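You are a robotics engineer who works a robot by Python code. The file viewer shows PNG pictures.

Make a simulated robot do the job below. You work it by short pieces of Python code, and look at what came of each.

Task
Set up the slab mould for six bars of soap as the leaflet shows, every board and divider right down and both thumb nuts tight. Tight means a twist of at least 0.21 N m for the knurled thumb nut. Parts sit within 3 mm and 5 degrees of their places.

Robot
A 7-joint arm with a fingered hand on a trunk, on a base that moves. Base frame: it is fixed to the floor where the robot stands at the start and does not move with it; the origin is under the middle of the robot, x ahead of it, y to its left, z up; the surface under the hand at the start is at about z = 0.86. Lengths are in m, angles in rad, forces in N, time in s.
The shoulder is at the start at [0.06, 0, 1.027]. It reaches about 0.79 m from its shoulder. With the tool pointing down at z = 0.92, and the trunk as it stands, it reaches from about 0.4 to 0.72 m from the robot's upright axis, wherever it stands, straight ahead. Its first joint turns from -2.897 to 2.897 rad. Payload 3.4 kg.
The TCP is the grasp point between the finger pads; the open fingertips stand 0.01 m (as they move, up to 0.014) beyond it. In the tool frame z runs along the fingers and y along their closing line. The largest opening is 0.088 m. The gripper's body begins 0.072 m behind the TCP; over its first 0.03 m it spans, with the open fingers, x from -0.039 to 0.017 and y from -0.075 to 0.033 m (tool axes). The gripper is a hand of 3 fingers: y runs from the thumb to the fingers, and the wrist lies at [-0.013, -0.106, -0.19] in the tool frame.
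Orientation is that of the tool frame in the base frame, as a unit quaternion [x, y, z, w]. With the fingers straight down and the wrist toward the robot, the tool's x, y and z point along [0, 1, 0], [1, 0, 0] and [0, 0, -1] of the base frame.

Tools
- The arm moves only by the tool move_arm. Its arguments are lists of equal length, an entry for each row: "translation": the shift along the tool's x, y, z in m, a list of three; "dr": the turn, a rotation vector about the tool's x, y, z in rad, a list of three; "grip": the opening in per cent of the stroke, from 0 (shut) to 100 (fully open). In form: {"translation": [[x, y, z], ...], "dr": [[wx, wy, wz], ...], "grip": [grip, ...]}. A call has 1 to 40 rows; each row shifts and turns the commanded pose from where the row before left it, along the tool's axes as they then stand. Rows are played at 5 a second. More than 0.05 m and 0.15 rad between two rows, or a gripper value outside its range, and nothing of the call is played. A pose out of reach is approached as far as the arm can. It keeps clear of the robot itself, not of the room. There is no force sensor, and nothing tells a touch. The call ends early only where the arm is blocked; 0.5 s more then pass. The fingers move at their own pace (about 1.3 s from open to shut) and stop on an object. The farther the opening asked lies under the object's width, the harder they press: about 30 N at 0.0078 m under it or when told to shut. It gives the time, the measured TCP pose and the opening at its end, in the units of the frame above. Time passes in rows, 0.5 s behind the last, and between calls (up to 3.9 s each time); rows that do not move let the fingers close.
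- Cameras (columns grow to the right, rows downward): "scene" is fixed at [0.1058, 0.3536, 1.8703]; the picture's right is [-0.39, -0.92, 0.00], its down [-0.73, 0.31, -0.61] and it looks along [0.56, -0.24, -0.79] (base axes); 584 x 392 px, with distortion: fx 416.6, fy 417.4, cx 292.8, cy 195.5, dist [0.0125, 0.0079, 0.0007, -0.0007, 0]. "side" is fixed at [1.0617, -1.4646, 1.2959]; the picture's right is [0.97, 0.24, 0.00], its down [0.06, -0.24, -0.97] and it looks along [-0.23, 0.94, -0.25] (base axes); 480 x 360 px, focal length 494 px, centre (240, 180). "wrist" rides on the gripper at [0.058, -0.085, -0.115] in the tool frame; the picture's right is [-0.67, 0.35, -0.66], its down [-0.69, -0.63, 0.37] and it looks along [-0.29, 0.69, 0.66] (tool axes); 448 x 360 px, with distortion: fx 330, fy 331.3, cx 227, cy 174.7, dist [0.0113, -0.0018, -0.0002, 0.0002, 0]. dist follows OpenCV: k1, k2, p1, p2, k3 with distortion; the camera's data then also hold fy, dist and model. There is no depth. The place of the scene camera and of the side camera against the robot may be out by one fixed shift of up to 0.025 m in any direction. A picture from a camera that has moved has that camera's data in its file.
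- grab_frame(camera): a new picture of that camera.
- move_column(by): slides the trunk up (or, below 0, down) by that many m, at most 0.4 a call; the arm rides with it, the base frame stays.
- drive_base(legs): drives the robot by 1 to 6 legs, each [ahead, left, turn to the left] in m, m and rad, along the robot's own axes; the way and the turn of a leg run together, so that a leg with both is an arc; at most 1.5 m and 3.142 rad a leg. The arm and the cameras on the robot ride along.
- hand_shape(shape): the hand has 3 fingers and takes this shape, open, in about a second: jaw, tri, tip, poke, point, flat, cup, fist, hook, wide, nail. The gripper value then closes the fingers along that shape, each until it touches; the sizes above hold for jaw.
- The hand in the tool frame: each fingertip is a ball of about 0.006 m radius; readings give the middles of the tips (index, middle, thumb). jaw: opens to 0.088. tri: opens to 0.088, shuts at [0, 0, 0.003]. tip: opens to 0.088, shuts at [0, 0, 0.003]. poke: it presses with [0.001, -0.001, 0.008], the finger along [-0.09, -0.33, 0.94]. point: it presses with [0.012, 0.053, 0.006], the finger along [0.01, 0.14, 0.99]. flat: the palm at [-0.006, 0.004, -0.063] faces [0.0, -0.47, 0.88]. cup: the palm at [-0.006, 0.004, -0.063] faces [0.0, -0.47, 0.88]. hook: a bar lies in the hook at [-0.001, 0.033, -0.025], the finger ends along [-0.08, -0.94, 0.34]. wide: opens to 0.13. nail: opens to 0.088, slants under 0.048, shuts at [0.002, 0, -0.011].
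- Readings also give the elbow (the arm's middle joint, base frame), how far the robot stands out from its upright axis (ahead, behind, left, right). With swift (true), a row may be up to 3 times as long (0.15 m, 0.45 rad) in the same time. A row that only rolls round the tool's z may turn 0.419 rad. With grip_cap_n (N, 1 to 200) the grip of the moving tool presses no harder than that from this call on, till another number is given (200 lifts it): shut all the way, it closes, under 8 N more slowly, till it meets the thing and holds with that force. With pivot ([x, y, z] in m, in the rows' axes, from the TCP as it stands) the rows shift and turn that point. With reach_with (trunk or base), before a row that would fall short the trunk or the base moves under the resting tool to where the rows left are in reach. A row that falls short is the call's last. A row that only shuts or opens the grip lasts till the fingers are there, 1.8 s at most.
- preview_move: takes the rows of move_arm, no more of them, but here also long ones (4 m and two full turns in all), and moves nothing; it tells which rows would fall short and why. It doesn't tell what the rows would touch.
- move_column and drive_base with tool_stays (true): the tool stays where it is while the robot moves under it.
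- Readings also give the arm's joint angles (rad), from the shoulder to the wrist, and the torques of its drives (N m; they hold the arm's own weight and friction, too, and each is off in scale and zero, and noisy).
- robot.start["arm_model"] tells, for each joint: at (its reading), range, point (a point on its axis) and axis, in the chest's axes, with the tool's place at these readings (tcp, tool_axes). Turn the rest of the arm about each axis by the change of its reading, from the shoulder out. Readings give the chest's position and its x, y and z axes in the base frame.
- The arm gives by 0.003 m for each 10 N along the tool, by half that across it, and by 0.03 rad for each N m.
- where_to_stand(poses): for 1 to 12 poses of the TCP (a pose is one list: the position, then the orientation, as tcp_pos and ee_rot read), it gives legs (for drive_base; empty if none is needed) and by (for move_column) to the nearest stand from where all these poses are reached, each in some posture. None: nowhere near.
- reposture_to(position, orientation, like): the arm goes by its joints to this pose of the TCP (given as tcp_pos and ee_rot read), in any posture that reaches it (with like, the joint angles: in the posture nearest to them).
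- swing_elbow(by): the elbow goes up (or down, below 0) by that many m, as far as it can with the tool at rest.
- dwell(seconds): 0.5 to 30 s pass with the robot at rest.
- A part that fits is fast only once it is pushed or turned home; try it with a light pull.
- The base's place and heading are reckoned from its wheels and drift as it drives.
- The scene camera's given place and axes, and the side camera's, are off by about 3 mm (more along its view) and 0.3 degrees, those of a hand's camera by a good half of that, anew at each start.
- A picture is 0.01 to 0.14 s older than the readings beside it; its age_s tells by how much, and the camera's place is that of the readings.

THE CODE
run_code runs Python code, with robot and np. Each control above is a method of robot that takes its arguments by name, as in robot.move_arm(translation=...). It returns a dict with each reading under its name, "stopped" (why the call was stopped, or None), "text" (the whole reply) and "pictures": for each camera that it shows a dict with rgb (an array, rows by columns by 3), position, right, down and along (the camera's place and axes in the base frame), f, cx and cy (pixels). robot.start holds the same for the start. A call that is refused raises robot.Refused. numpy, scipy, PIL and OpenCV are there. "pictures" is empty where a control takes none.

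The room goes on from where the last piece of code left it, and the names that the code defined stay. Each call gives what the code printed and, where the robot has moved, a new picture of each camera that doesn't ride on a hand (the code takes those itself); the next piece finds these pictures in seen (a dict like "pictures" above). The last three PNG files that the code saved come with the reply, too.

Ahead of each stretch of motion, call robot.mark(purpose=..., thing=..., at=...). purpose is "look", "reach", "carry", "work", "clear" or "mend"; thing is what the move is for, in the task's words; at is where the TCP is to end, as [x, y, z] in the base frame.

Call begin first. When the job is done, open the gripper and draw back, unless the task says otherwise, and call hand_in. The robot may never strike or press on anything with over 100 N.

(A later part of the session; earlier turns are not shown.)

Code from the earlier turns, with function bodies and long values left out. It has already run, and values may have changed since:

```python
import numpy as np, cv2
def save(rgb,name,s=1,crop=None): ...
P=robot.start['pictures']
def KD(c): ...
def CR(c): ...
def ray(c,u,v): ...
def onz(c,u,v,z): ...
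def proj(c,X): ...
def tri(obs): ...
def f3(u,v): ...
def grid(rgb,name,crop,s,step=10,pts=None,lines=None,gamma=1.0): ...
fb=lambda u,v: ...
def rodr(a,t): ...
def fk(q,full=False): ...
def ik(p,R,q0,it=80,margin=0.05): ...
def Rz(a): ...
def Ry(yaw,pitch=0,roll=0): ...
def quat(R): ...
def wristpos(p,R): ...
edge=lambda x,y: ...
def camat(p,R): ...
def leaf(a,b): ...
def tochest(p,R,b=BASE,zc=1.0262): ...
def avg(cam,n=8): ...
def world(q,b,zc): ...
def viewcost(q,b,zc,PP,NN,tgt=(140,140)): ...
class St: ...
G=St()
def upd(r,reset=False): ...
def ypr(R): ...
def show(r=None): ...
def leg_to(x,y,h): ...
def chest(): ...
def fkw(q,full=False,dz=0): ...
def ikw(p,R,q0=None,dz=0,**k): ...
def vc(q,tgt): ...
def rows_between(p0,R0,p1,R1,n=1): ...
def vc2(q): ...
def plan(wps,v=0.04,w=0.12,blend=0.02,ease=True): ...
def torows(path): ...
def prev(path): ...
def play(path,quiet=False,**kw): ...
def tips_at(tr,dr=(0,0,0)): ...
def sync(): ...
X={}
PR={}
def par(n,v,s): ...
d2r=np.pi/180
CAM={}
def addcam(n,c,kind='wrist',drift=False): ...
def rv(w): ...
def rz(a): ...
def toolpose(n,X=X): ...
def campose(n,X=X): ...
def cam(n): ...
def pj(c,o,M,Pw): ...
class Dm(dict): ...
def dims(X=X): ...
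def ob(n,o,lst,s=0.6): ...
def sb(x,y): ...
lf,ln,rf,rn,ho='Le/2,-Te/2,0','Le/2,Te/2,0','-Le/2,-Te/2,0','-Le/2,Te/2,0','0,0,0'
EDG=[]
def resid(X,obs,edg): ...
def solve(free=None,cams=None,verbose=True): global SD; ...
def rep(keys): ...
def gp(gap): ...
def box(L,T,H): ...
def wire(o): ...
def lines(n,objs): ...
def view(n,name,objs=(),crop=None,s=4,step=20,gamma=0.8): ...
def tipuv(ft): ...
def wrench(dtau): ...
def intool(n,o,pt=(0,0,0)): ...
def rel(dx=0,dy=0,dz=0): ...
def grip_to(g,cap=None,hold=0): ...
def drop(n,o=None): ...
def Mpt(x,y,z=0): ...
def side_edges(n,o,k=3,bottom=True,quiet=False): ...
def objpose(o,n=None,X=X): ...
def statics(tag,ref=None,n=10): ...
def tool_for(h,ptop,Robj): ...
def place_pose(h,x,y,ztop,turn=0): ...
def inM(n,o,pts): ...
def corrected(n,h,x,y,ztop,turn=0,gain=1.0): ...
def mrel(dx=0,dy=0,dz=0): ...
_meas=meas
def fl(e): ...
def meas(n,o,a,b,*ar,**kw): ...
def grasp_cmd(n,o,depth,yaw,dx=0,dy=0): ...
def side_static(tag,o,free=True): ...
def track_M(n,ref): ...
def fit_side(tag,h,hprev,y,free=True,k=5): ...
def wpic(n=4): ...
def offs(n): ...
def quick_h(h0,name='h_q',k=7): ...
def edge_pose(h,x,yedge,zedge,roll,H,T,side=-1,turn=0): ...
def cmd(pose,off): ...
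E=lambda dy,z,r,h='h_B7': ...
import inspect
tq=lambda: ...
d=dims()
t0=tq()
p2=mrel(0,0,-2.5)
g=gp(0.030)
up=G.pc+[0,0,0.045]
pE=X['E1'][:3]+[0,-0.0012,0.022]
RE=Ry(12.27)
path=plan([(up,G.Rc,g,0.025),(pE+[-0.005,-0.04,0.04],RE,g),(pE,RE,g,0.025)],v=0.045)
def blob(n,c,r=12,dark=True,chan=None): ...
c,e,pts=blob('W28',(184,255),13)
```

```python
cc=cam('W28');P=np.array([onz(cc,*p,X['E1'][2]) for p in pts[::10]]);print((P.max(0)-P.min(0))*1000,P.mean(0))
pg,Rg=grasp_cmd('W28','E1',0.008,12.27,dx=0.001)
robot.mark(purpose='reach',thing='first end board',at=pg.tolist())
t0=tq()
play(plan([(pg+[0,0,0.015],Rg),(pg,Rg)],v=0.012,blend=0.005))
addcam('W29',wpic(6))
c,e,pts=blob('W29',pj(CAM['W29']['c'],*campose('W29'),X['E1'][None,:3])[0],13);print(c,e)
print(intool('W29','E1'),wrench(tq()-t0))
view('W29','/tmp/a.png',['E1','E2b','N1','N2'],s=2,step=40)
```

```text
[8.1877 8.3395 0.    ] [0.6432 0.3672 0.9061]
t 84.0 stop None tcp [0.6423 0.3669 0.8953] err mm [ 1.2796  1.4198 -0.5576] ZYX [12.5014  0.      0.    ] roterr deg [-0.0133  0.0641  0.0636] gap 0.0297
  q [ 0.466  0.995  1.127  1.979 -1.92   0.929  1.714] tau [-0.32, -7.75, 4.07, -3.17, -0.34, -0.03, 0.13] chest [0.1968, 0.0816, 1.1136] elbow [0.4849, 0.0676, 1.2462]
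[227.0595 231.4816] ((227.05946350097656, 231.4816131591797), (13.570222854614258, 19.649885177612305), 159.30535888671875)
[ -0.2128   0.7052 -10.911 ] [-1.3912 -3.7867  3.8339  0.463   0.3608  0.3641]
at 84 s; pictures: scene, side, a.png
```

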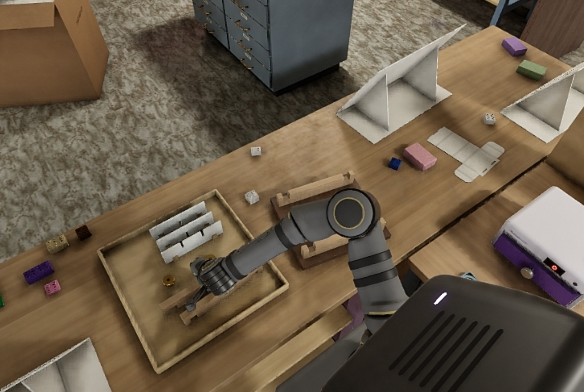

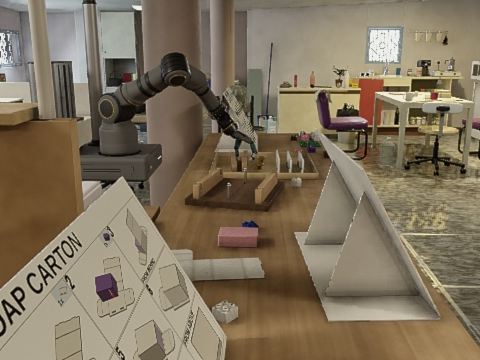

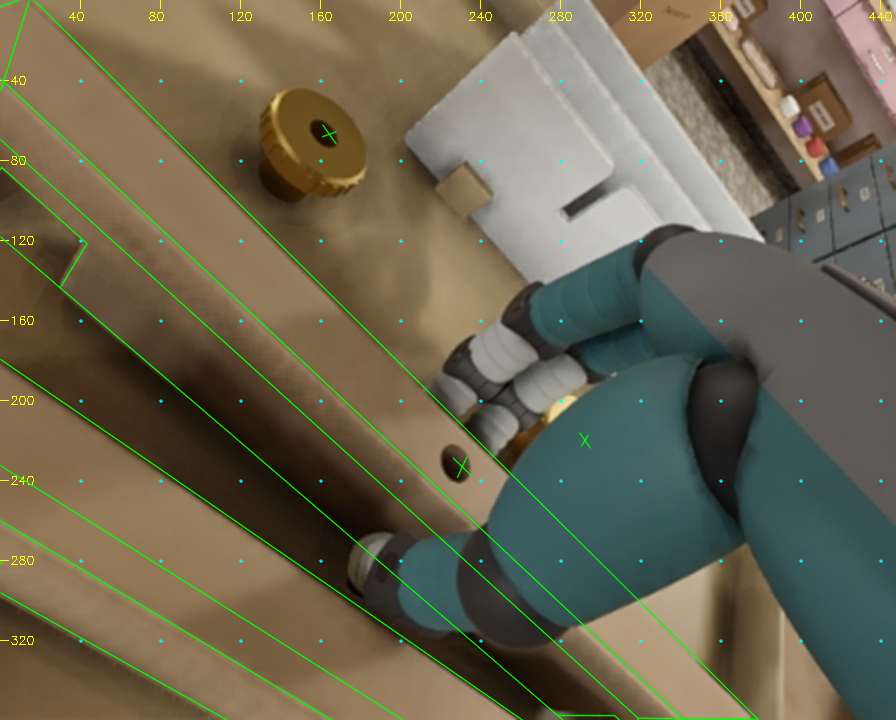

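```python
ob('W29','E1',[(ho,c)],0.3)
meas('W29','E1','-Le/2,-Te/2,0','Le/2,-Te/2,0',0.56,0.95,k=3,ns=14,thr=0.7,chan=[1,-1.5,1])
meas('W29','E1','Ng-Wm/2,Te/2,-He','Ng-Wm/2,Te/2,-He+Dm',0.2,0.85,k=3,ns=5,thr=0.5)
solve(['p_W29'],['W29']);rep(['p_W29']);v=intool('W29','E1');print(v)
robot.mark(purpose='reach',thing='first end board',at=G.pc.tolist())
grip_to(0,cap=9)
addcam('W30',wpic(6))
par('h_E1',np.r_[v/1000,0,0,0],[0.0015,0.0015,0.0015,0.05,0.05,0.05])
view('W30','/tmp/a.png',['h_E1'],s=2,step=40);print(G.r['fingertips'])
```

```text
W29 E1 -Le/2,-Te/2,0 | Le/2,-Te/2,0 [-2.3, -2.6, -2.0, -1.8, -1.6, -1.9, -1.9, -2.0, -1.8, -1.8, -2.3, -2.4, -2.2]
W29 E1 Ng-Wm/2,Te/2,-He | Ng-Wm/2,Te/2,-He+Dm [-1.7, -1.9, -1.9, -2.2, -2.0]
rms 0.46 n 20 it 3
p_W29 [-0.28, -0.99, 1.7, 0.02, 0.0, -0.0] ± [0.18, 0.09, 0.22, 0.07, 0.08, 0.07]
[ 0.6996  1.199  -9.211 ]
t 85.3 stop None tcp [0.6416 0.3657 0.8955] err mm [ 0.5796  0.2198 -0.3576] ZYX [12.5014  0.      0.    ] roterr deg [-0.0133  0.0641  0.0636] gap 0.015
  q [ 0.466  0.995  1.126  1.979 -1.922  0.929  1.716] tau [0.02, -8.45, 4.46, -3.26, -0.34, 0.02, 0.09] chest [0.1969, 0.0816, 1.1135] elbow [0.4849, 0.0676, 1.2462]
[[0.0046, 0.0124, 0.0031], [-0.0091, 0.0133, 0.0035], [0.0004, -0.0139, 0.0021]]
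at 85 s; pictures: scene, side, a.png
```

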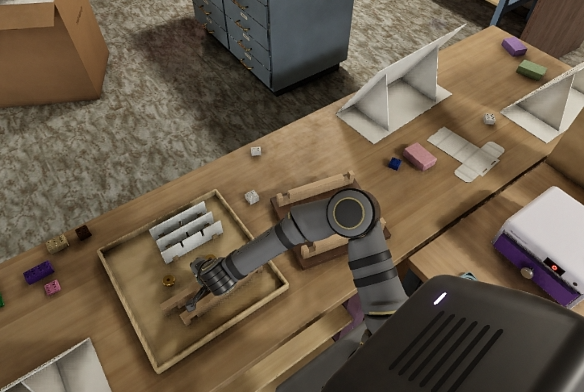

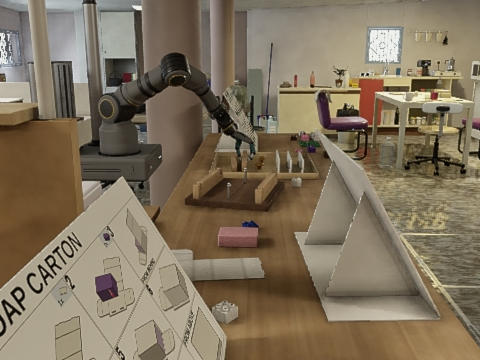

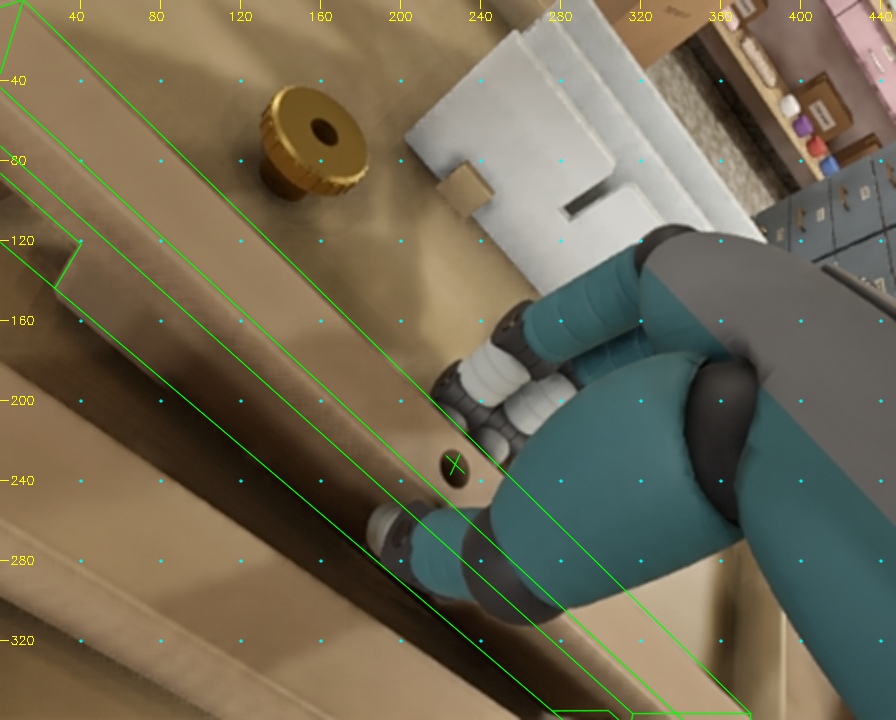

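```python
def end_edges(n,o,k=3,bottom=True,quiet=False,hole=True):
    drop(n,o);kw=dict(k=k,quiet=quiet)
    if hole:
        p,R=objpose(o,n);c,e,pts=blob(n,pj(CAM[n]['c'],*campose(n),p[None])[0],13)
        if not quiet: print('hole',c.round(2),np.round(e[1],1))
        ob(n,o,[(ho,c)],0.25)
    meas(n,o,'-Le/2,-Te/2,0','Le/2,-Te/2,0',0.56,0.97,ns=18,thr=0.7,**kw)
    if bottom:
        meas(n,o,'-Le/2,Te/2,-He','Le/2,Te/2,-He',0.18,0.84,ns=22,thr=0.8,s=0.6,**kw)
        meas(n,o,'Ng-Wm/2,Te/2,-He','Ng-Wm/2,Te/2,-He+Dm',0.2,0.85,ns=5,thr=0.6,s=0.5,**kw)
end_edges('W30','h_E1',k=4,bottom=False);solve(['h_E1'],['W30']);rep(['h_E1'])
d=dims()
X['h_E1'][3:]=0
ph,Rh=place_pose('h_E1',-d.Ns,0,d.Hst+0.012+d.He,turn=-90)
print(ph,ypr(Rh),np.linalg.norm(wristpos(ph,Rh)-np.array([0.254,0.094,1.114])) if np.ndim(wristpos(ph,Rh)) else wristpos(ph,Rh))
up=G.pc+[0,0,0.055]
path=plan([(up,G.Rc,0,0.025),(np.r_[0.66,0.28,0.99],Ry(-5)),(np.r_[ph[0],ph[1]+0.02,0.99],Rh),(ph,Rh,0,0.02)],v=0.04,w=0.11)
print(len(path),prev(path))
sc=cam('S26');print([onz(sc,*u,0.862).round(3) for u in [(337,110),(385,145),(452,98)]])
```

```text
hole [226.62 234.35] [13.7 19.7]
W30 h_E1 -Le/2,-Te/2,0 | Le/2,-Te/2,0 [-1.8, -1.7, -2.6, -2.1, -2.1, -2.2, -2.1, -2.0, -2.2, -2.3, -2.1, -2.3, -2.5, -2.7, -2.8, -2.8, -2.9]
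rms 0.33 n 19 it 5
h_E1 [0.2, 0.22, -8.92, -1.23, -0.02, -0.1] ± [0.6, 0.85, 1.05, 1.69, 2.18, 1.86]
[ 0.7089 -0.1181  0.9716] [-91.149   0.      0.   ] 0.4592964530511834
22 rows: every row is in reach
fingertips at the last pose, as now bent (base frame): [[0.713, -0.13, 0.968], [0.699, -0.13, 0.968], [0.708, -0.104, 0.969]]
22 True
[array([ 1.131, -0.265,  0.862]), array([ 0.908, -0.332,  0.862]), array([ 1.021, -0.689,  0.862])]
at 85 s; pictures: scene, side
```

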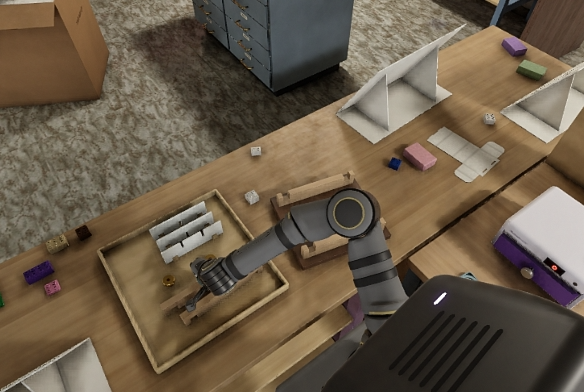

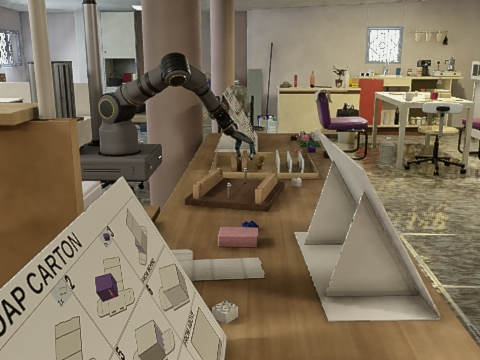

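```python
robot.mark(purpose='carry',thing='first end board',at=ph.tolist())
play(path,grip_cap_n=9)
addcam('W31',wpic(8));statics('31','W31')
par('h_E1a',X['h_E1'].copy(),[0.0015,0.0015,0.0015,0.05,0.05,0.05])
view('W31','/tmp/a.png',['h_E1a','M'],s=2,step=40)
view('D31','/tmp/b.png',['h_E1a','M'],crop=(180,130,300,215),s=8,step=10)
view('S31','/tmp/c.png',['h_E1a','M'],crop=(260,150,400,280),s=7,step=10)
```

```text
t 91.1 stop None tcp [ 0.706  -0.1178  0.9686] err mm [-2.9389  0.2856 -3.0099] ZYX [-90.9169   0.2283  -0.1164] roterr deg [0.2303 0.1123 0.2323] gap 0.0124
  q [ 1.119  0.864  0.958  1.553 -1.393  1.361  2.026] tau [0.36, -11.08, 3.12, -4.41, -0.44, 0.12, 0.14] chest [0.1972, 0.0796, 1.1134] elbow [0.4098, -0.0551, 1.27]
at 91 s; pictures: scene, side, a.png, b.png, c.png
```

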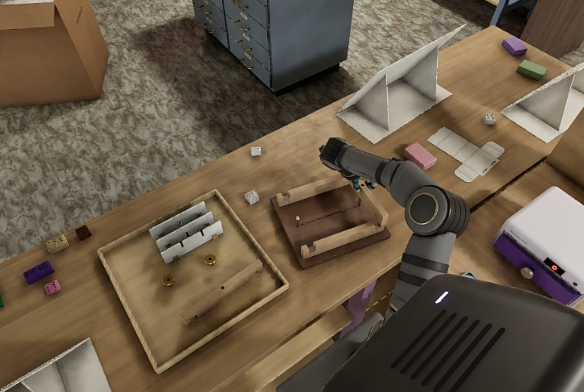

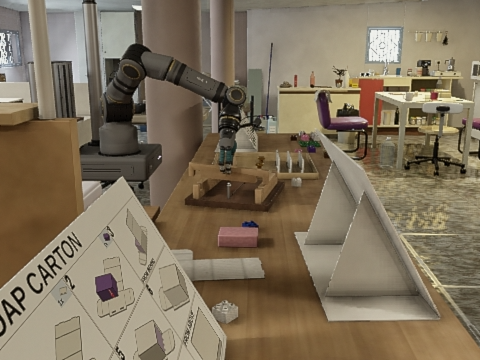

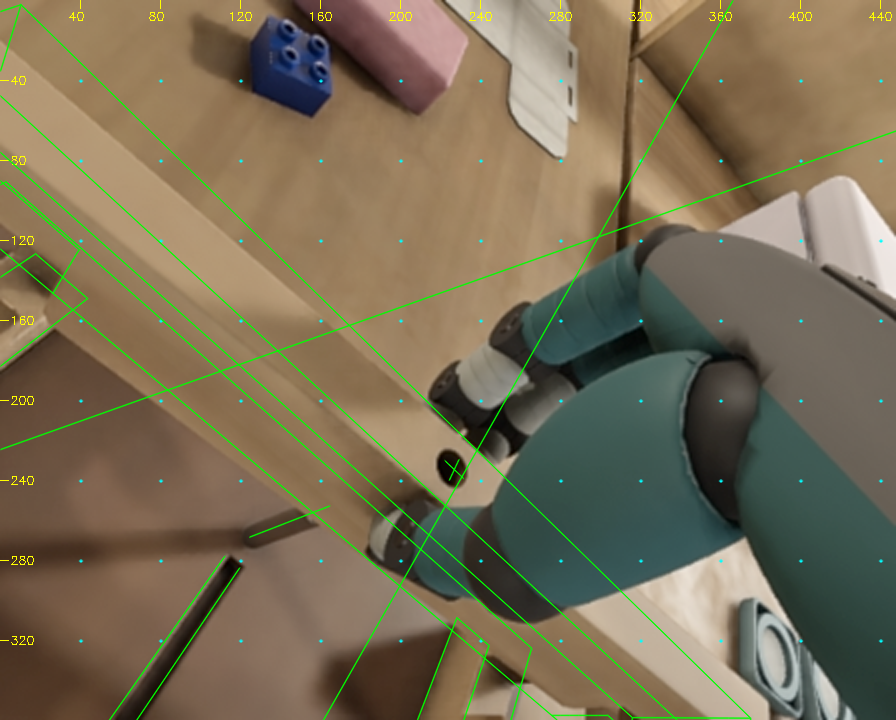

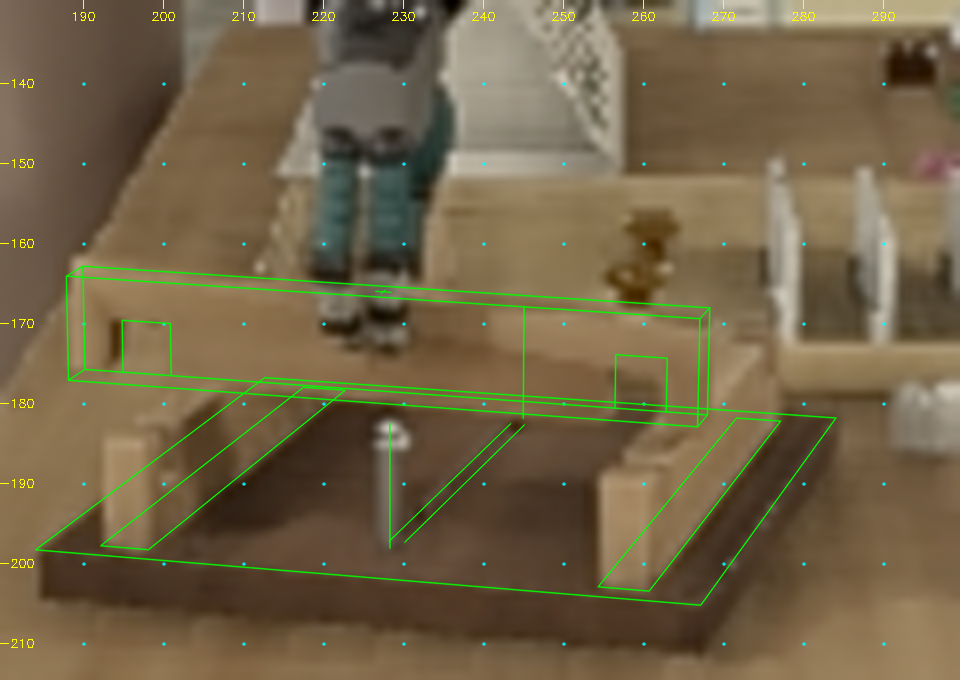

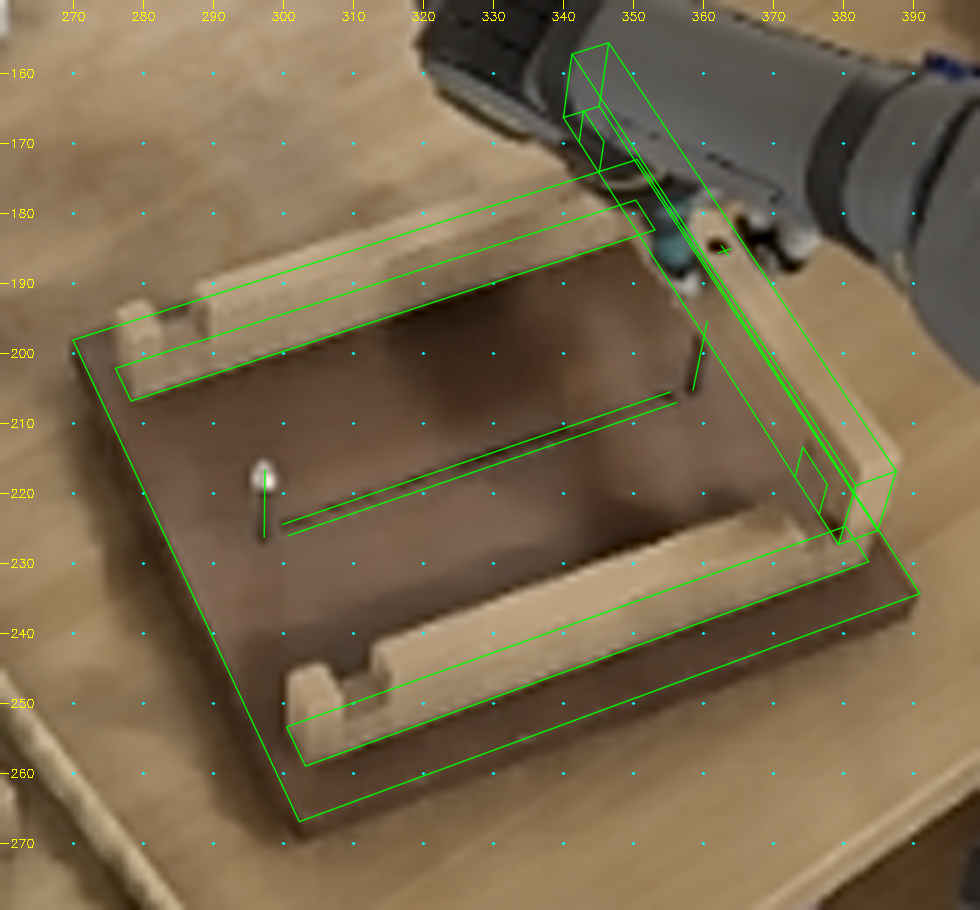

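```python
c=CAM['W31']['c'];print(c['position'],camat(G.p,G.R)['position'] if isinstance(camat(G.p,G.R),dict) else camat(G.p,G.R))
X['h_E1a'][3:]=np.radians([0,-2,-2.5])
view('W31','/tmp/a.png',['h_E1a','M'],crop=(0,100,260,360),s=4,step=20)
```

```text
[ 0.7669 -0.0335  1.0837] [ 0.7659 -0.034   1.0835]
at 91 s; pictures: a.png
```

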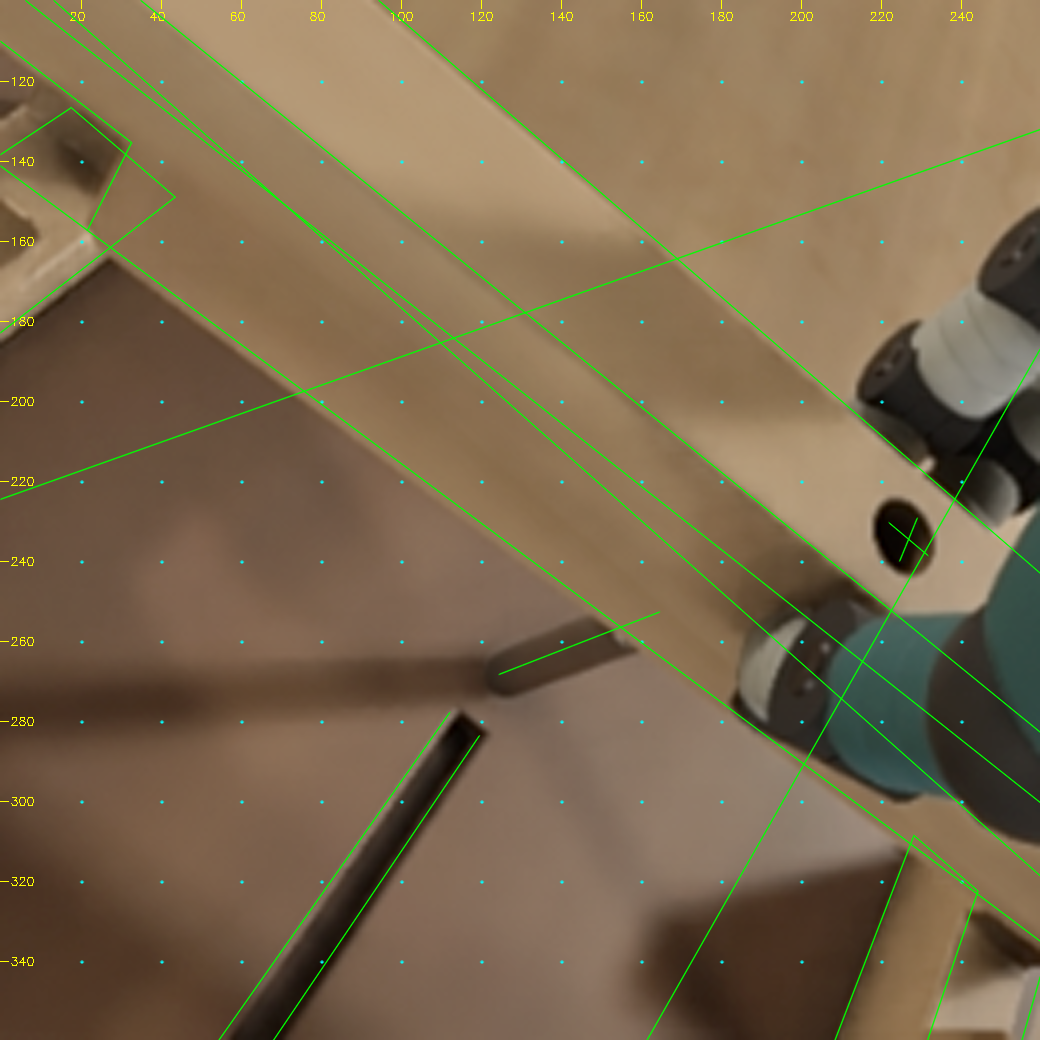

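```python
def stud_obs(n,sx,z0=0.006,z1=0.03,ns=6,k=3,r=0.003,s=0.35,quiet=False,add=True,chan=None):
    d=dims();c0,M=campose(n);p,R=objpose('M');b=Mpt(sx*d.Ns,0,0);v=R.T@(b-c0);w=np.array([-v[1],v[0],0]);w/=np.linalg.norm(w)
    res=[]
    for sg in (1,-1):
        e=f'{sx}*Ns+{sg*r*w[0]},{sg*r*w[1]},';n0=len(EDG)
        _meas(n,'M',e+str(z0),e+str(z1),0,1,k=k,ns=ns,thr=0.6,quiet=True,chan=chan)
        res.append(EDG.pop() if len(EDG)>n0 else None)
    if None in res: print('no stud');return
    a,b_=res;T=[t for t in a[4] if t in b_[4]];Ua=np.array([a[5][list(a[4]).index(t)] for t in T]);Ub=np.array([b_[5][list(b_[4]).index(t)] for t in T])
    Pw=np.array([Mpt(sx*d.Ns,0,z0+t*(z1-z0)) for t in T]);uv=pj(CAM[n]['c'],c0,M,Pw);dep=(Pw-c0)@M[2]
    if not quiet: print('stud',n,'off px',(((Ua+Ub)/2-uv)@a[6]).round(2),'dia',(np.abs((Ua-Ub)@a[6])*dep/CAM[n]['c']['f']*1000).round(1))
    if add: EDG.append((n,'M',compile(f'({sx}*Ns,0,{z0})','','eval'),compile(f'({sx}*Ns,0,{z1})','','eval'),np.array(T),(Ua+Ub)/2,a[6],s))
def fit_end(tag,h,sx,free=True,stud=True,k=4,q=False):
    n='W'+tag;D='D'+tag;S='S'+tag;drop(n,'M');drop(D,'M');drop(D,h);drop(S,h)
    for kk in (2*k,k,2):
        end_edges(n,h,k=kk,quiet=(kk>2) or q,bottom=free);solve([h],[n],False)
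    if stud: stud_obs(n,sx)
    return n,D,S
n,D,S=fit_end('31','h_E1a',-1)
rep(['h_E1a'])
meas(n,'M','-Lsl/2,Wsl/2,0','Lsl/2,Wsl/2,0',0.02,0.2,k=3,ns=6,add=False);meas(n,'M','-Lsl/2,-Wsl/2,0','Lsl/2,-Wsl/2,0',0.02,0.2,k=3,ns=6,add=False)
meas(n,'M','-Lsl/2,-Wsl/2,0','-Lsl/2,Wsl/2,0',0.3,0.7,k=3,ns=3,add=False)
stud_obs(D,-1,0.008,0.034,k=1.2,add=False)
h='h_E1a'
meas(D,h,'-Le/2,-Te/2,-He','Le/2,-Te/2,-He',0.25,0.8,k=2,ns=14,add=False)
meas(D,h,'-Le/2,-Te/2,-He','-Le/2,-Te/2,0',0.2,0.8,k=2,ns=4,add=False)
meas(D,h,'Le/2,-Te/2,-He','Le/2,-Te/2,0',0.2,0.8,k=2,ns=4,add=False)
meas(D,h,'-Le/2,Te/2,0','Le/2,Te/2,0',0.05,0.95,k=2,ns=14,add=False)
meas(S,h,'-Le/2,-Te/2,0','Le/2,-Te/2,0',0.03,0.4,k=2,ns=8,add=False)
meas(S,h,'-Le/2,Te/2,-He','Le/2,Te/2,-He',0.2,0.4,k=2,ns=6,add=False)
meas(S,h,'-Le/2,-Te/2,0','-Le/2,-Te/2,-He',0.2,0.8,k=2,ns=3,add=False)
view('D31','/tmp/b.png',['h_E1a'],crop=(180,150,290,215),s=9,step=10)
view('S31','/tmp/c.png',['h_E1a'],crop=(330,165,400,240),s=12,step=10)
view('W31','/tmp/a.png',['h_E1a','M'],crop=(0,100,300,360),s=3,step=20)
```

```text
hole [225.31 233.77] [14.1 19.6]
W31 h_E1a -Le/2,-Te/2,0 | Le/2,-Te/2,0 [-0.3, -0.3, -0.6, -0.4, -1.0, 0.3, 0.2, 0.2, 0.1, 0.1, 0.2, -0.0, -0.1, -0.1, 0.1, -0.1, -0.0]
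W31 h_E1a -Le/2,Te/2,-He | Le/2,Te/2,-He [0.4, -1.8, 0.1, 0.2, 0.0, 0.1, 0.1, 0.1, 0.0, 0.1, 0.1, 0.0, -0.0, -0.1]
W31 h_E1a Ng-Wm/2,Te/2,-He | Ng-Wm/2,Te/2,-He+Dm [0.0, -1.4, -0.2, -0.0, 0.1]
stud W31 off px [0.68 0.61 0.67 0.75 0.7  0.86] dia [7.4 7.3 7.3 7.3 7.3 7.1]
h_E1a [0.77, 0.11, -8.63, 1.34, -2.41, -2.21] ± [0.22, 0.32, 0.42, 0.22, 0.39, 0.27]
W31 M -Lsl/2,Wsl/2,0 | Lsl/2,Wsl/2,0 [-1.7, -1.8, -1.8, -1.9, -2.0, -2.1]
W31 M -Lsl/2,-Wsl/2,0 | Lsl/2,-Wsl/2,0 [-1.6, -1.6, -1.7, -1.7, -1.8, -1.8]
W31 M -Lsl/2,-Wsl/2,0 | -Lsl/2,Wsl/2,0 [-2.1, -2.0, -1.9]
stud D31 off px [-0.28 -0.27 -0.21 -0.27 -0.4  -0.46] dia [6.8 6.9 7.1 6.9 6.3 6.3]
D31 h_E1a -Le/2,-Te/2,-He | Le/2,-Te/2,-He [1.6, -0.3, -0.1, -0.3, 0.0, -0.1, -0.3, -0.2, -0.4, -0.1, -0.2, -0.5, -0.2]
D31 h_E1a -Le/2,-Te/2,-He | -Le/2,-Te/2,0 [0.8, 0.7, 0.4, 0.8]
D31 h_E1a Le/2,-Te/2,-He | Le/2,-Te/2,0 [1.5, 1.4, 1.4, 1.3]
D31 h_E1a -Le/2,Te/2,0 | Le/2,Te/2,0 [0.2, 0.8, 1.0, 1.0, 0.8, 0.5, -1.7, 1.9, 1.5, -0.2, 1.3, -0.1, 1.3]
S31 h_E1a -Le/2,-Te/2,0 | Le/2,-Te/2,0 [-0.3, -0.3, -0.3, -0.2, -0.0, -0.2, -0.3]
S31 h_E1a -Le/2,Te/2,-He | Le/2,Te/2,-He [-0.1, -0.1, -0.2, -0.2, -0.3]
S31 h_E1a -Le/2,-Te/2,0 | -Le/2,-Te/2,-He [1.0, 0.9, 0.8]
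at 91 s; pictures: b.png, c.png, a.png
```

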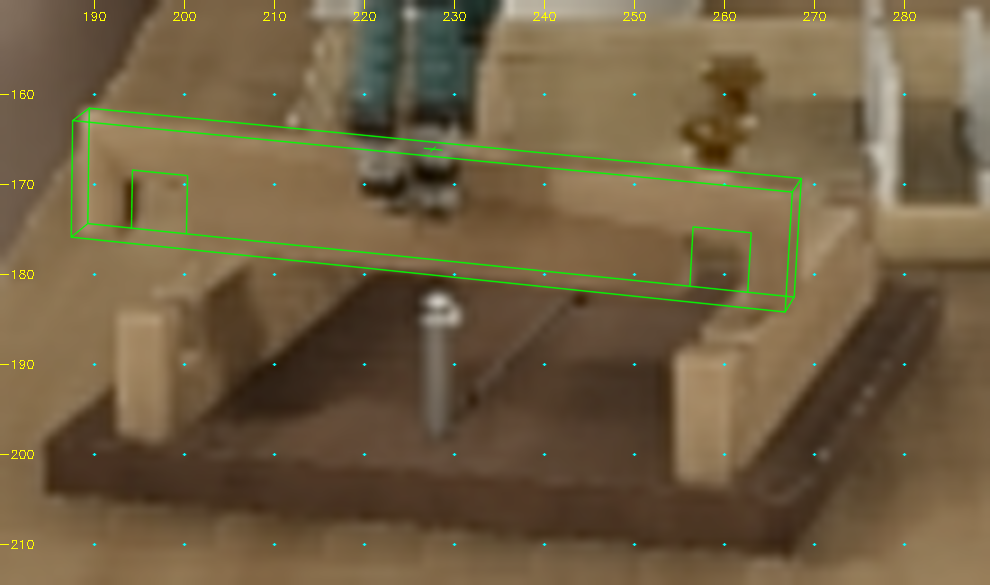

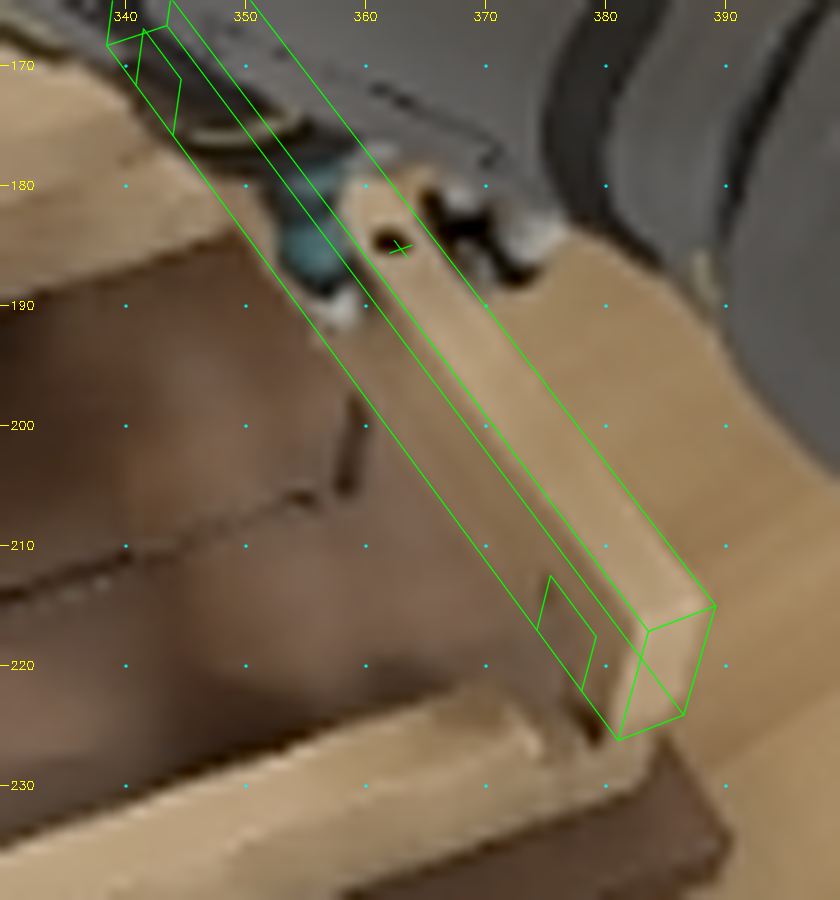

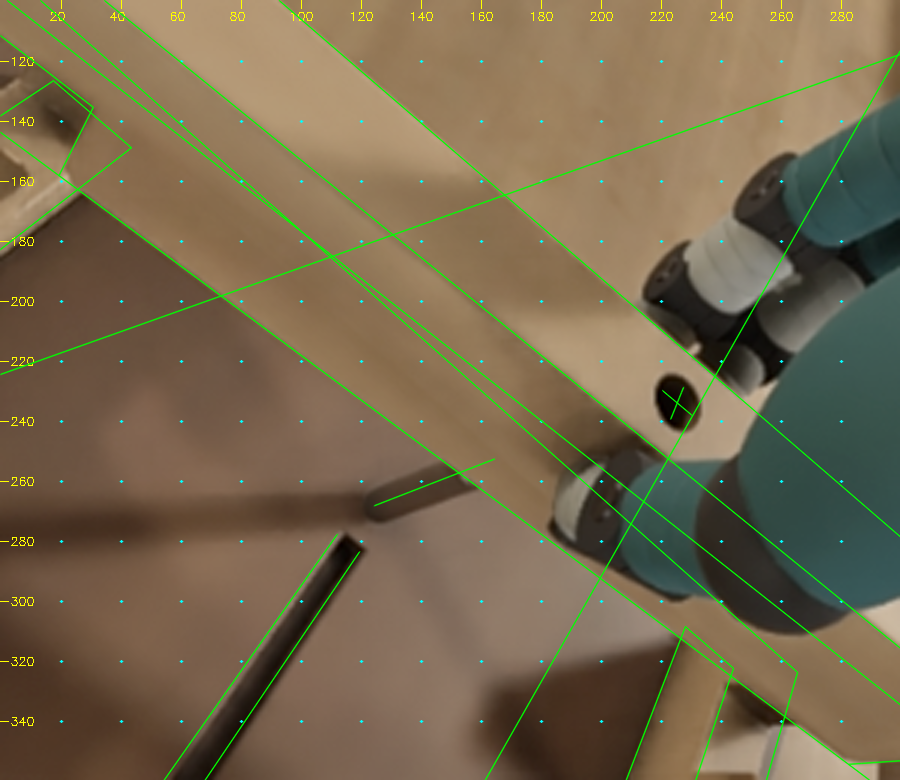

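```python
def end_static(tag,h,sx,free=True,q=False):
    D='D'+tag;S='S'+tag;drop(D,h);drop(S,h)
    if free: meas(D,h,'-Le/2,-Te/2,-He','Le/2,-Te/2,-He',0.3,0.78,k=1.5,ns=10,s=0.4,quiet=q)
    meas(D,h,'-Le/2,-Te/2,-He','-Le/2,-Te/2,0',0.3,0.8,k=2,ns=3,s=0.6,quiet=q)
    meas(S,h,'-Le/2,-Te/2,0','Le/2,-Te/2,0',0.03,0.35,k=1.5,ns=8,s=0.4,quiet=q)
    if free: meas(S,h,'-Le/2,Te/2,-He','Le/2,Te/2,-He',0.2,0.4,k=1.5,ns=6,s=0.4,quiet=q)
    meas(S,h,'-Le/2,-Te/2,0','-Le/2,-Te/2,-He',0.2,0.8,k=2,ns=3,s=0.5,quiet=q)
def mould_wrist(n,sx,q=False):
    if sx<0:
        meas(n,'M','-Lsl/2,Wsl/2,0','Lsl/2,Wsl/2,0',0.02,0.25,k=3,ns=6,quiet=q);meas(n,'M','-Lsl/2,-Wsl/2,0','Lsl/2,-Wsl/2,0',0.02,0.25,k=3,ns=6,quiet=q)
        meas(n,'M','-Lsl/2,-Wsl/2,0','-Lsl/2,Wsl/2,0',0.3,0.7,k=3,ns=3,quiet=q)
n='W31';h='h_E1a'
PR['p_'+n]=(np.zeros(6),np.array([0.002]*3+[0.15*d2r]*3))
mould_wrist(n,-1);end_static('31',h,-1)
c_,e,pts=blob('S31',(362,184.5),3);print(c_);ob('S31',h,[(ho,c_)],0.3)
solve([h,'p_'+n],[n,'S31','D31']);rep([h,'p_'+n])
def end_report(n,h,sx):
    d=dims();e=inM(n,h,[[0,0,-d.He],[0,0,0],[d.Ng,0,-d.He],[-d.Ng,0,-d.He]])-[sx*d.Ns*1000,0,0];print('hole bottom, hole top, far notch, near notch\n',e.round(2));print(offs(n))
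end_report(n,h,-1)
stud_obs(n,-1,add=False)
view('W31','/tmp/a.png',['h_E1a','M'],crop=(0,100,300,360),s=3,step=20)
grid(CAM['W28']['c']['rgb'],'/tmp/b.png',(90,70,170,140),10,step=10)
```

```text
W31 M -Lsl/2,Wsl/2,0 | Lsl/2,Wsl/2,0 [-1.7, -1.8, -1.8, -2.0, -2.1]
W31 M -Lsl/2,-Wsl/2,0 | Lsl/2,-Wsl/2,0 [-1.6, -1.7, -1.7, -1.8, -1.8, -1.9]
W31 M -Lsl/2,-Wsl/2,0 | -Lsl/2,Wsl/2,0 [-2.1, -2.0, -1.9]
D31 h_E1a -Le/2,-Te/2,-He | Le/2,-Te/2,-He [-0.1, -0.2, -0.1, -0.1, -0.3, -0.1, -0.3, -0.2, -0.2, -0.4]
D31 h_E1a -Le/2,-Te/2,-He | -Le/2,-Te/2,0 [0.8, 0.6, 0.8]
S31 h_E1a -Le/2,-Te/2,0 | Le/2,-Te/2,0 [-0.3, -0.3, -0.3, -0.3, -0.0, -0.1, -0.2, -0.3]
S31 h_E1a -Le/2,Te/2,-He | Le/2,Te/2,-He [-0.1, -0.1, -0.2, -0.2, -0.3, -0.2]
S31 h_E1a -Le/2,-Te/2,0 | -Le/2,-Te/2,-He [1.0, 0.9, 0.8]
[362.0959 184.6788]
rms 0.54 n 94 it 3
h_E1a [0.8, 0.07, -8.68, 1.31, -2.45, -2.18] ± [0.16, 0.24, 0.32, 0.21, 0.28, 0.19]
p_W31 [1.37, 1.12, 0.37, 0.04, 0.08, 0.04] ± [0.24, 0.28, 0.43, 0.13, 0.13, 0.13]
hole bottom, hole top, far notch, near notch
 [[  2.84   2.44  56.92]
 [  1.8    0.57  96.14]
 [  6.77 -90.97  52.57]
 [ -1.09  95.84  61.26]]
(array([-0.0012,  0.0017, -0.0025]), array([0.0048, 0.0042, 0.0033]))
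stud W31 off px [0.06 0.04 0.09 0.07 0.04 1.66] dia [7.5 7.4 7.4 7.5 7.4 5.5]
at 91 s; pictures: a.png, b.png
```

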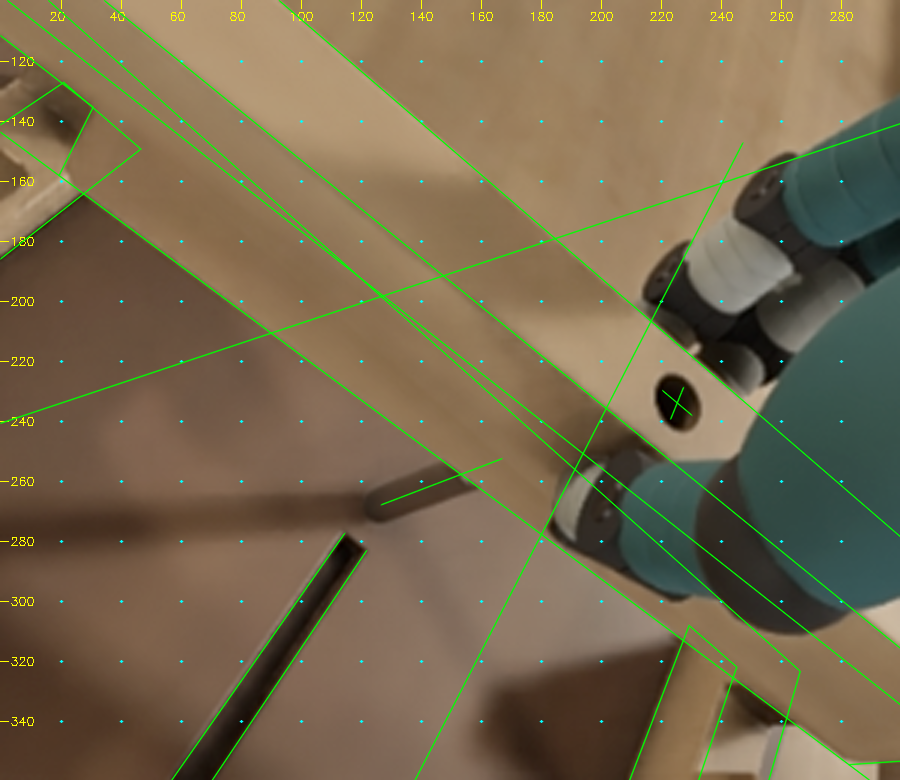

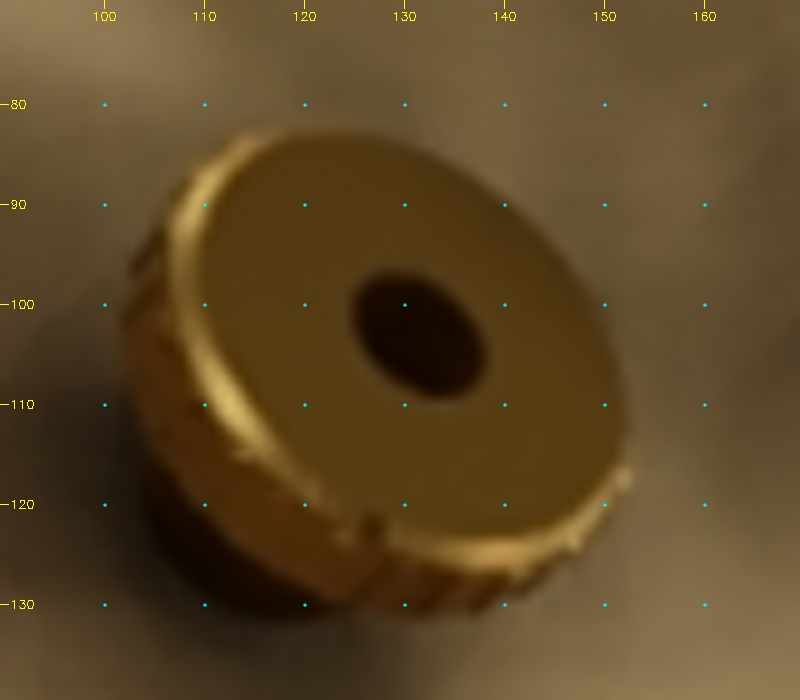

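```python
pc_,Rc_=corrected('W31','h_E1a',-d.Ns,0,d.Hst+0.0025+d.He,turn=-90);print((pc_-G.pc)*1000,ypr(Rc_))
robot.mark(purpose='carry',thing='first end board',at=pc_.tolist())
play(plan([(pc_,Rc_)],v=0.006,w=0.04),grip_cap_n=9)
def look_end(tag,h,hprev,sx,free=True,stud=True,q=True,z1=0.024):
    n='W'+tag;addcam(n,wpic(8));statics(tag,n)
    par(h,X[hprev].copy(),[0.0015,0.0015,0.0015,0.05,0.05,0.05]);PR['p_'+n]=(np.zeros(6),np.array([0.002]*3+[0.15*d2r]*3))
    for kk in (8,4,2):
        end_edges(n,h,k=kk,quiet=(kk>2) or q,bottom=free);solve([h],[n],False)
    for it in range(2):
        drop(n,'M')
        if stud: stud_obs(n,sx,z1=z1,quiet=(it==0))
        mould_wrist(n,sx,q=q or it==0);end_static(tag,h,sx,free=free,q=q or it==0)
        solve([h,'p_'+n],[n,'S'+tag,'D'+tag],it==1)
    rep([h,'p_'+n]);end_report(n,h,sx)
look_end('32','h_E1b','h_E1a',-1,q=False)
view('W32','/tmp/a.png',['h_E1b','M'],crop=(0,100,300,360),s=3,step=20)
view('D32','/tmp/b.png',['h_E1b'],crop=(180,150,290,215),s=9,step=10)
```

```text
[ 0.9365 -2.0292 -6.7608] [-93.5563  -1.5288   2.7269]
t 92.1 stop None tcp [ 0.7089 -0.1192  0.9629] err mm [-0.9754  0.9148 -1.949 ] ZYX [-93.6996  -1.4119   2.4541] roterr deg [ 0.1339  0.2648 -0.1502] gap 0.0129
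  q [ 1.119  0.876  0.958  1.576 -1.44   1.365  2.128] tau [0.4, -10.43, 3.53, -4.07, -0.46, 0.17, 0.15] chest [0.1972, 0.0796, 1.1136] elbow [0.4086, -0.056, 1.2663]
hole [225.28 232.88] [13.8 19.5]
W32 h_E1b -Le/2,-Te/2,0 | Le/2,-Te/2,0 [-0.3, -0.4, -0.3, -0.6, 0.3, 0.3, 0.1, 0.2, 0.2, 0.2, 0.1, 0.2, 0.1, 0.0, -0.1, -0.1, -0.1]
W32 h_E1b -Le/2,Te/2,-He | Le/2,Te/2,-He [0.4, 0.1, 0.2, -2.1, 0.1, 0.1, 0.1, 0.0, 0.0, -0.0, 0.1, -0.1, -0.0, -0.0, -0.3]
W32 h_E1b Ng-Wm/2,Te/2,-He | Ng-Wm/2,Te/2,-He+Dm [0.1, 0.0, 0.3, 0.6, -2.0]
stud W32 off px [0.02 0.04 0.07 0.08 0.1  0.05] dia [7.5 7.4 7.4 7.5 7.4 7.4]
W32 M -Lsl/2,Wsl/2,0 | Lsl/2,Wsl/2,0 [0.0, 0.1, 0.0, -0.2, -0.2]
W32 M -Lsl/2,-Wsl/2,0 | Lsl/2,-Wsl/2,0 [0.1, 0.2, 0.2, 0.2, 0.1]
W32 M -Lsl/2,-Wsl/2,0 | -Lsl/2,Wsl/2,0 [-0.2, -0.2, -0.2]
D32 h_E1b -Le/2,-Te/2,-He | Le/2,-Te/2,-He [-0.0, -0.1, 0.3, 0.0, -0.5, 0.2, 0.0, -0.1, 0.1, -0.1]
D32 h_E1b -Le/2,-Te/2,-He | -Le/2,-Te/2,0 [0.3, 0.4, 0.2]
S32 h_E1b -Le/2,-Te/2,0 | Le/2,-Te/2,0 [-0.1, -0.0, -0.1, 0.1, -0.0, 0.1, -0.0, -0.1]
S32 h_E1b -Le/2,Te/2,-He | Le/2,Te/2,-He [0.2, 0.1, 0.1, 0.0, -0.0, -1.4]
S32 h_E1b -Le/2,-Te/2,0 | -Le/2,-Te/2,-He [0.6, -0.9, -0.5]
rms 0.79 n 92 it 1
h_E1b [0.81, 0.7, -8.37, 2.2, -2.56, -1.16] ± [0.17, 0.25, 0.33, 0.22, 0.27, 0.19]
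p_W32 [0.02, 0.5, 0.82, 0.01, 0.03, 0.05] ± [0.25, 0.28, 0.45, 0.14, 0.14, 0.13]
hole bottom, hole top, far notch, near notch
 [[  0.01  -0.03  51.54]
 [ -0.53  -0.1   90.81]
 [ -2.09 -93.59  51.34]
 [  2.1   93.54  51.74]]
(array([-0.0011,  0.0018, -0.0008]), array([ 0.0027,  0.0048, -0.0015]))
at 92 s; pictures: scene, side, a.png, b.png
```

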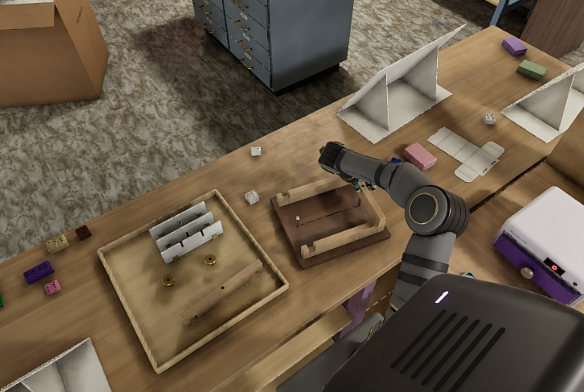

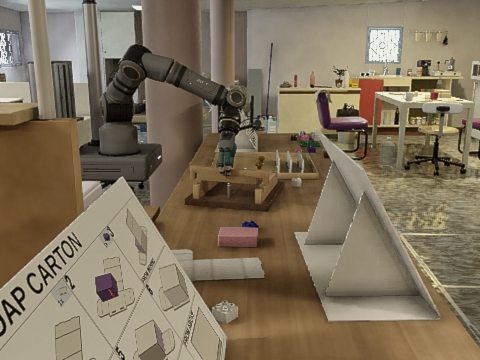

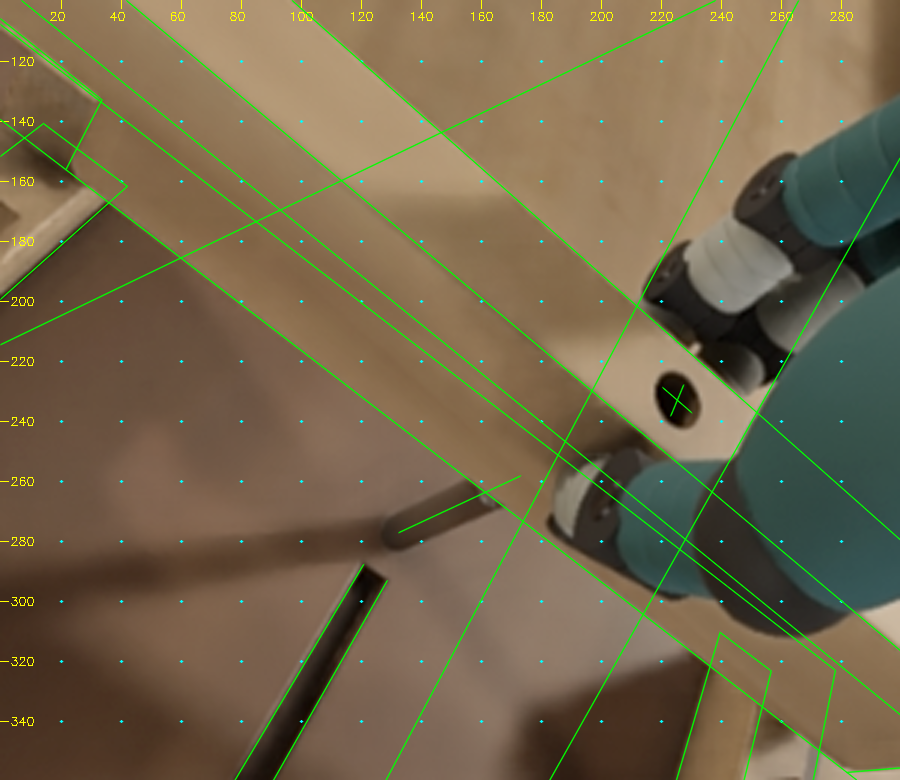

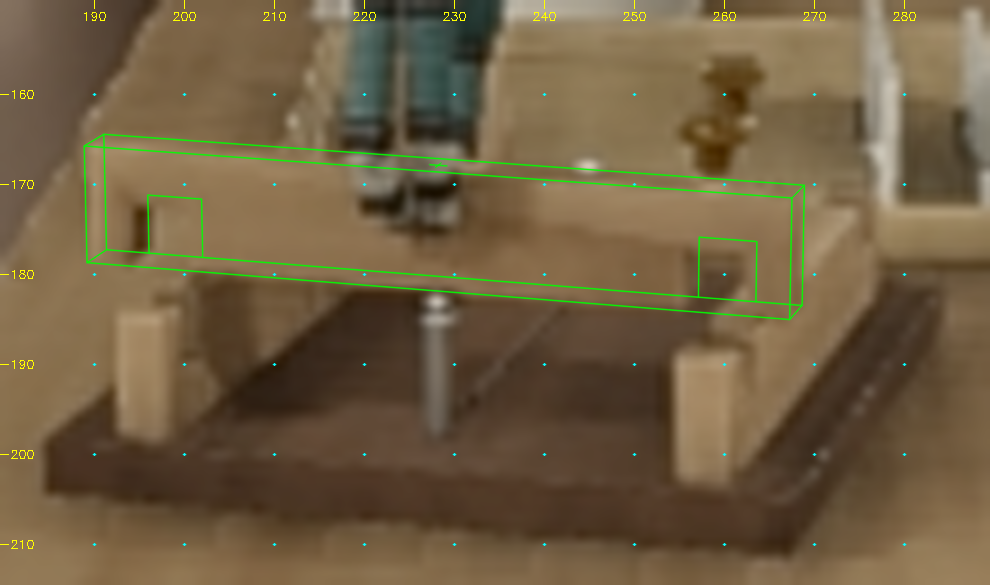

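```python
t0=tq()
pc_,Rc_=corrected('W32','h_E1b',-d.Ns,0,0.039+d.He,turn=-90,gain=0.9);print((pc_-G.pc)*1000,ypr(Rc_))
robot.mark(purpose='carry',thing='first end board',at=pc_.tolist())
play(plan([(pc_,Rc_)],v=0.004,w=0.04),grip_cap_n=9)
print(wrench(tq()-t0))
look_end('33','h_E1c','h_E1b',-1,z1=0.018)
view('W33','/tmp/a.png',['h_E1c','M'],crop=(0,100,300,360),s=3,step=20)
view('D33','/tmp/b.png',['h_E1c'],crop=(180,150,290,215),s=9,step=10)
```

```text
[ -0.0871   0.4088 -12.5399] [-92.4053  -2.2334   2.8524]
t 93.5 stop None tcp [ 0.708  -0.1197  0.9528] err mm [-1.7883  0.006   0.4908] ZYX [-92.5749  -2.1163   2.8   ] roterr deg [ 0.1193  0.0473 -0.1715] gap 0.0129
  q [ 1.112  0.887  0.939  1.599 -1.468  1.337  2.149] tau [0.32, -11.02, 3.36, -4.17, -0.52, 0.17, 0.05] chest [0.1972, 0.0796, 1.1136] elbow [0.412, -0.0573, 1.2648]
[ 0.4586  0.1063 -0.9129  0.1128  0.0052 -0.1094]
stud W33 off px [0.08 0.07 0.04 0.06 0.09 0.1 ] dia [7.5 7.5 7.5 7.4 7.4 7.4]
rms 0.46 n 90 it 1
h_E1c [1.0, 0.61, -8.56, 2.2, -2.88, -1.2] ± [0.16, 0.24, 0.31, 0.22, 0.27, 0.19]
p_W33 [0.1, 1.26, -0.19, 0.02, 0.02, 0.03] ± [0.23, 0.28, 0.44, 0.14, 0.14, 0.13]
hole bottom, hole top, far notch, near notch
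 [[  0.02  -0.44  40.47]
 [ -0.1   -0.56  79.75]
 [ -0.15 -94.03  40.2 ]
 [  0.19  93.14  40.74]]
(array([-0.0007,  0.0016,  0.0005]), array([ 0.0041,  0.0018, -0.0017]))
at 93 s; pictures: scene, side, a.png, b.png
```

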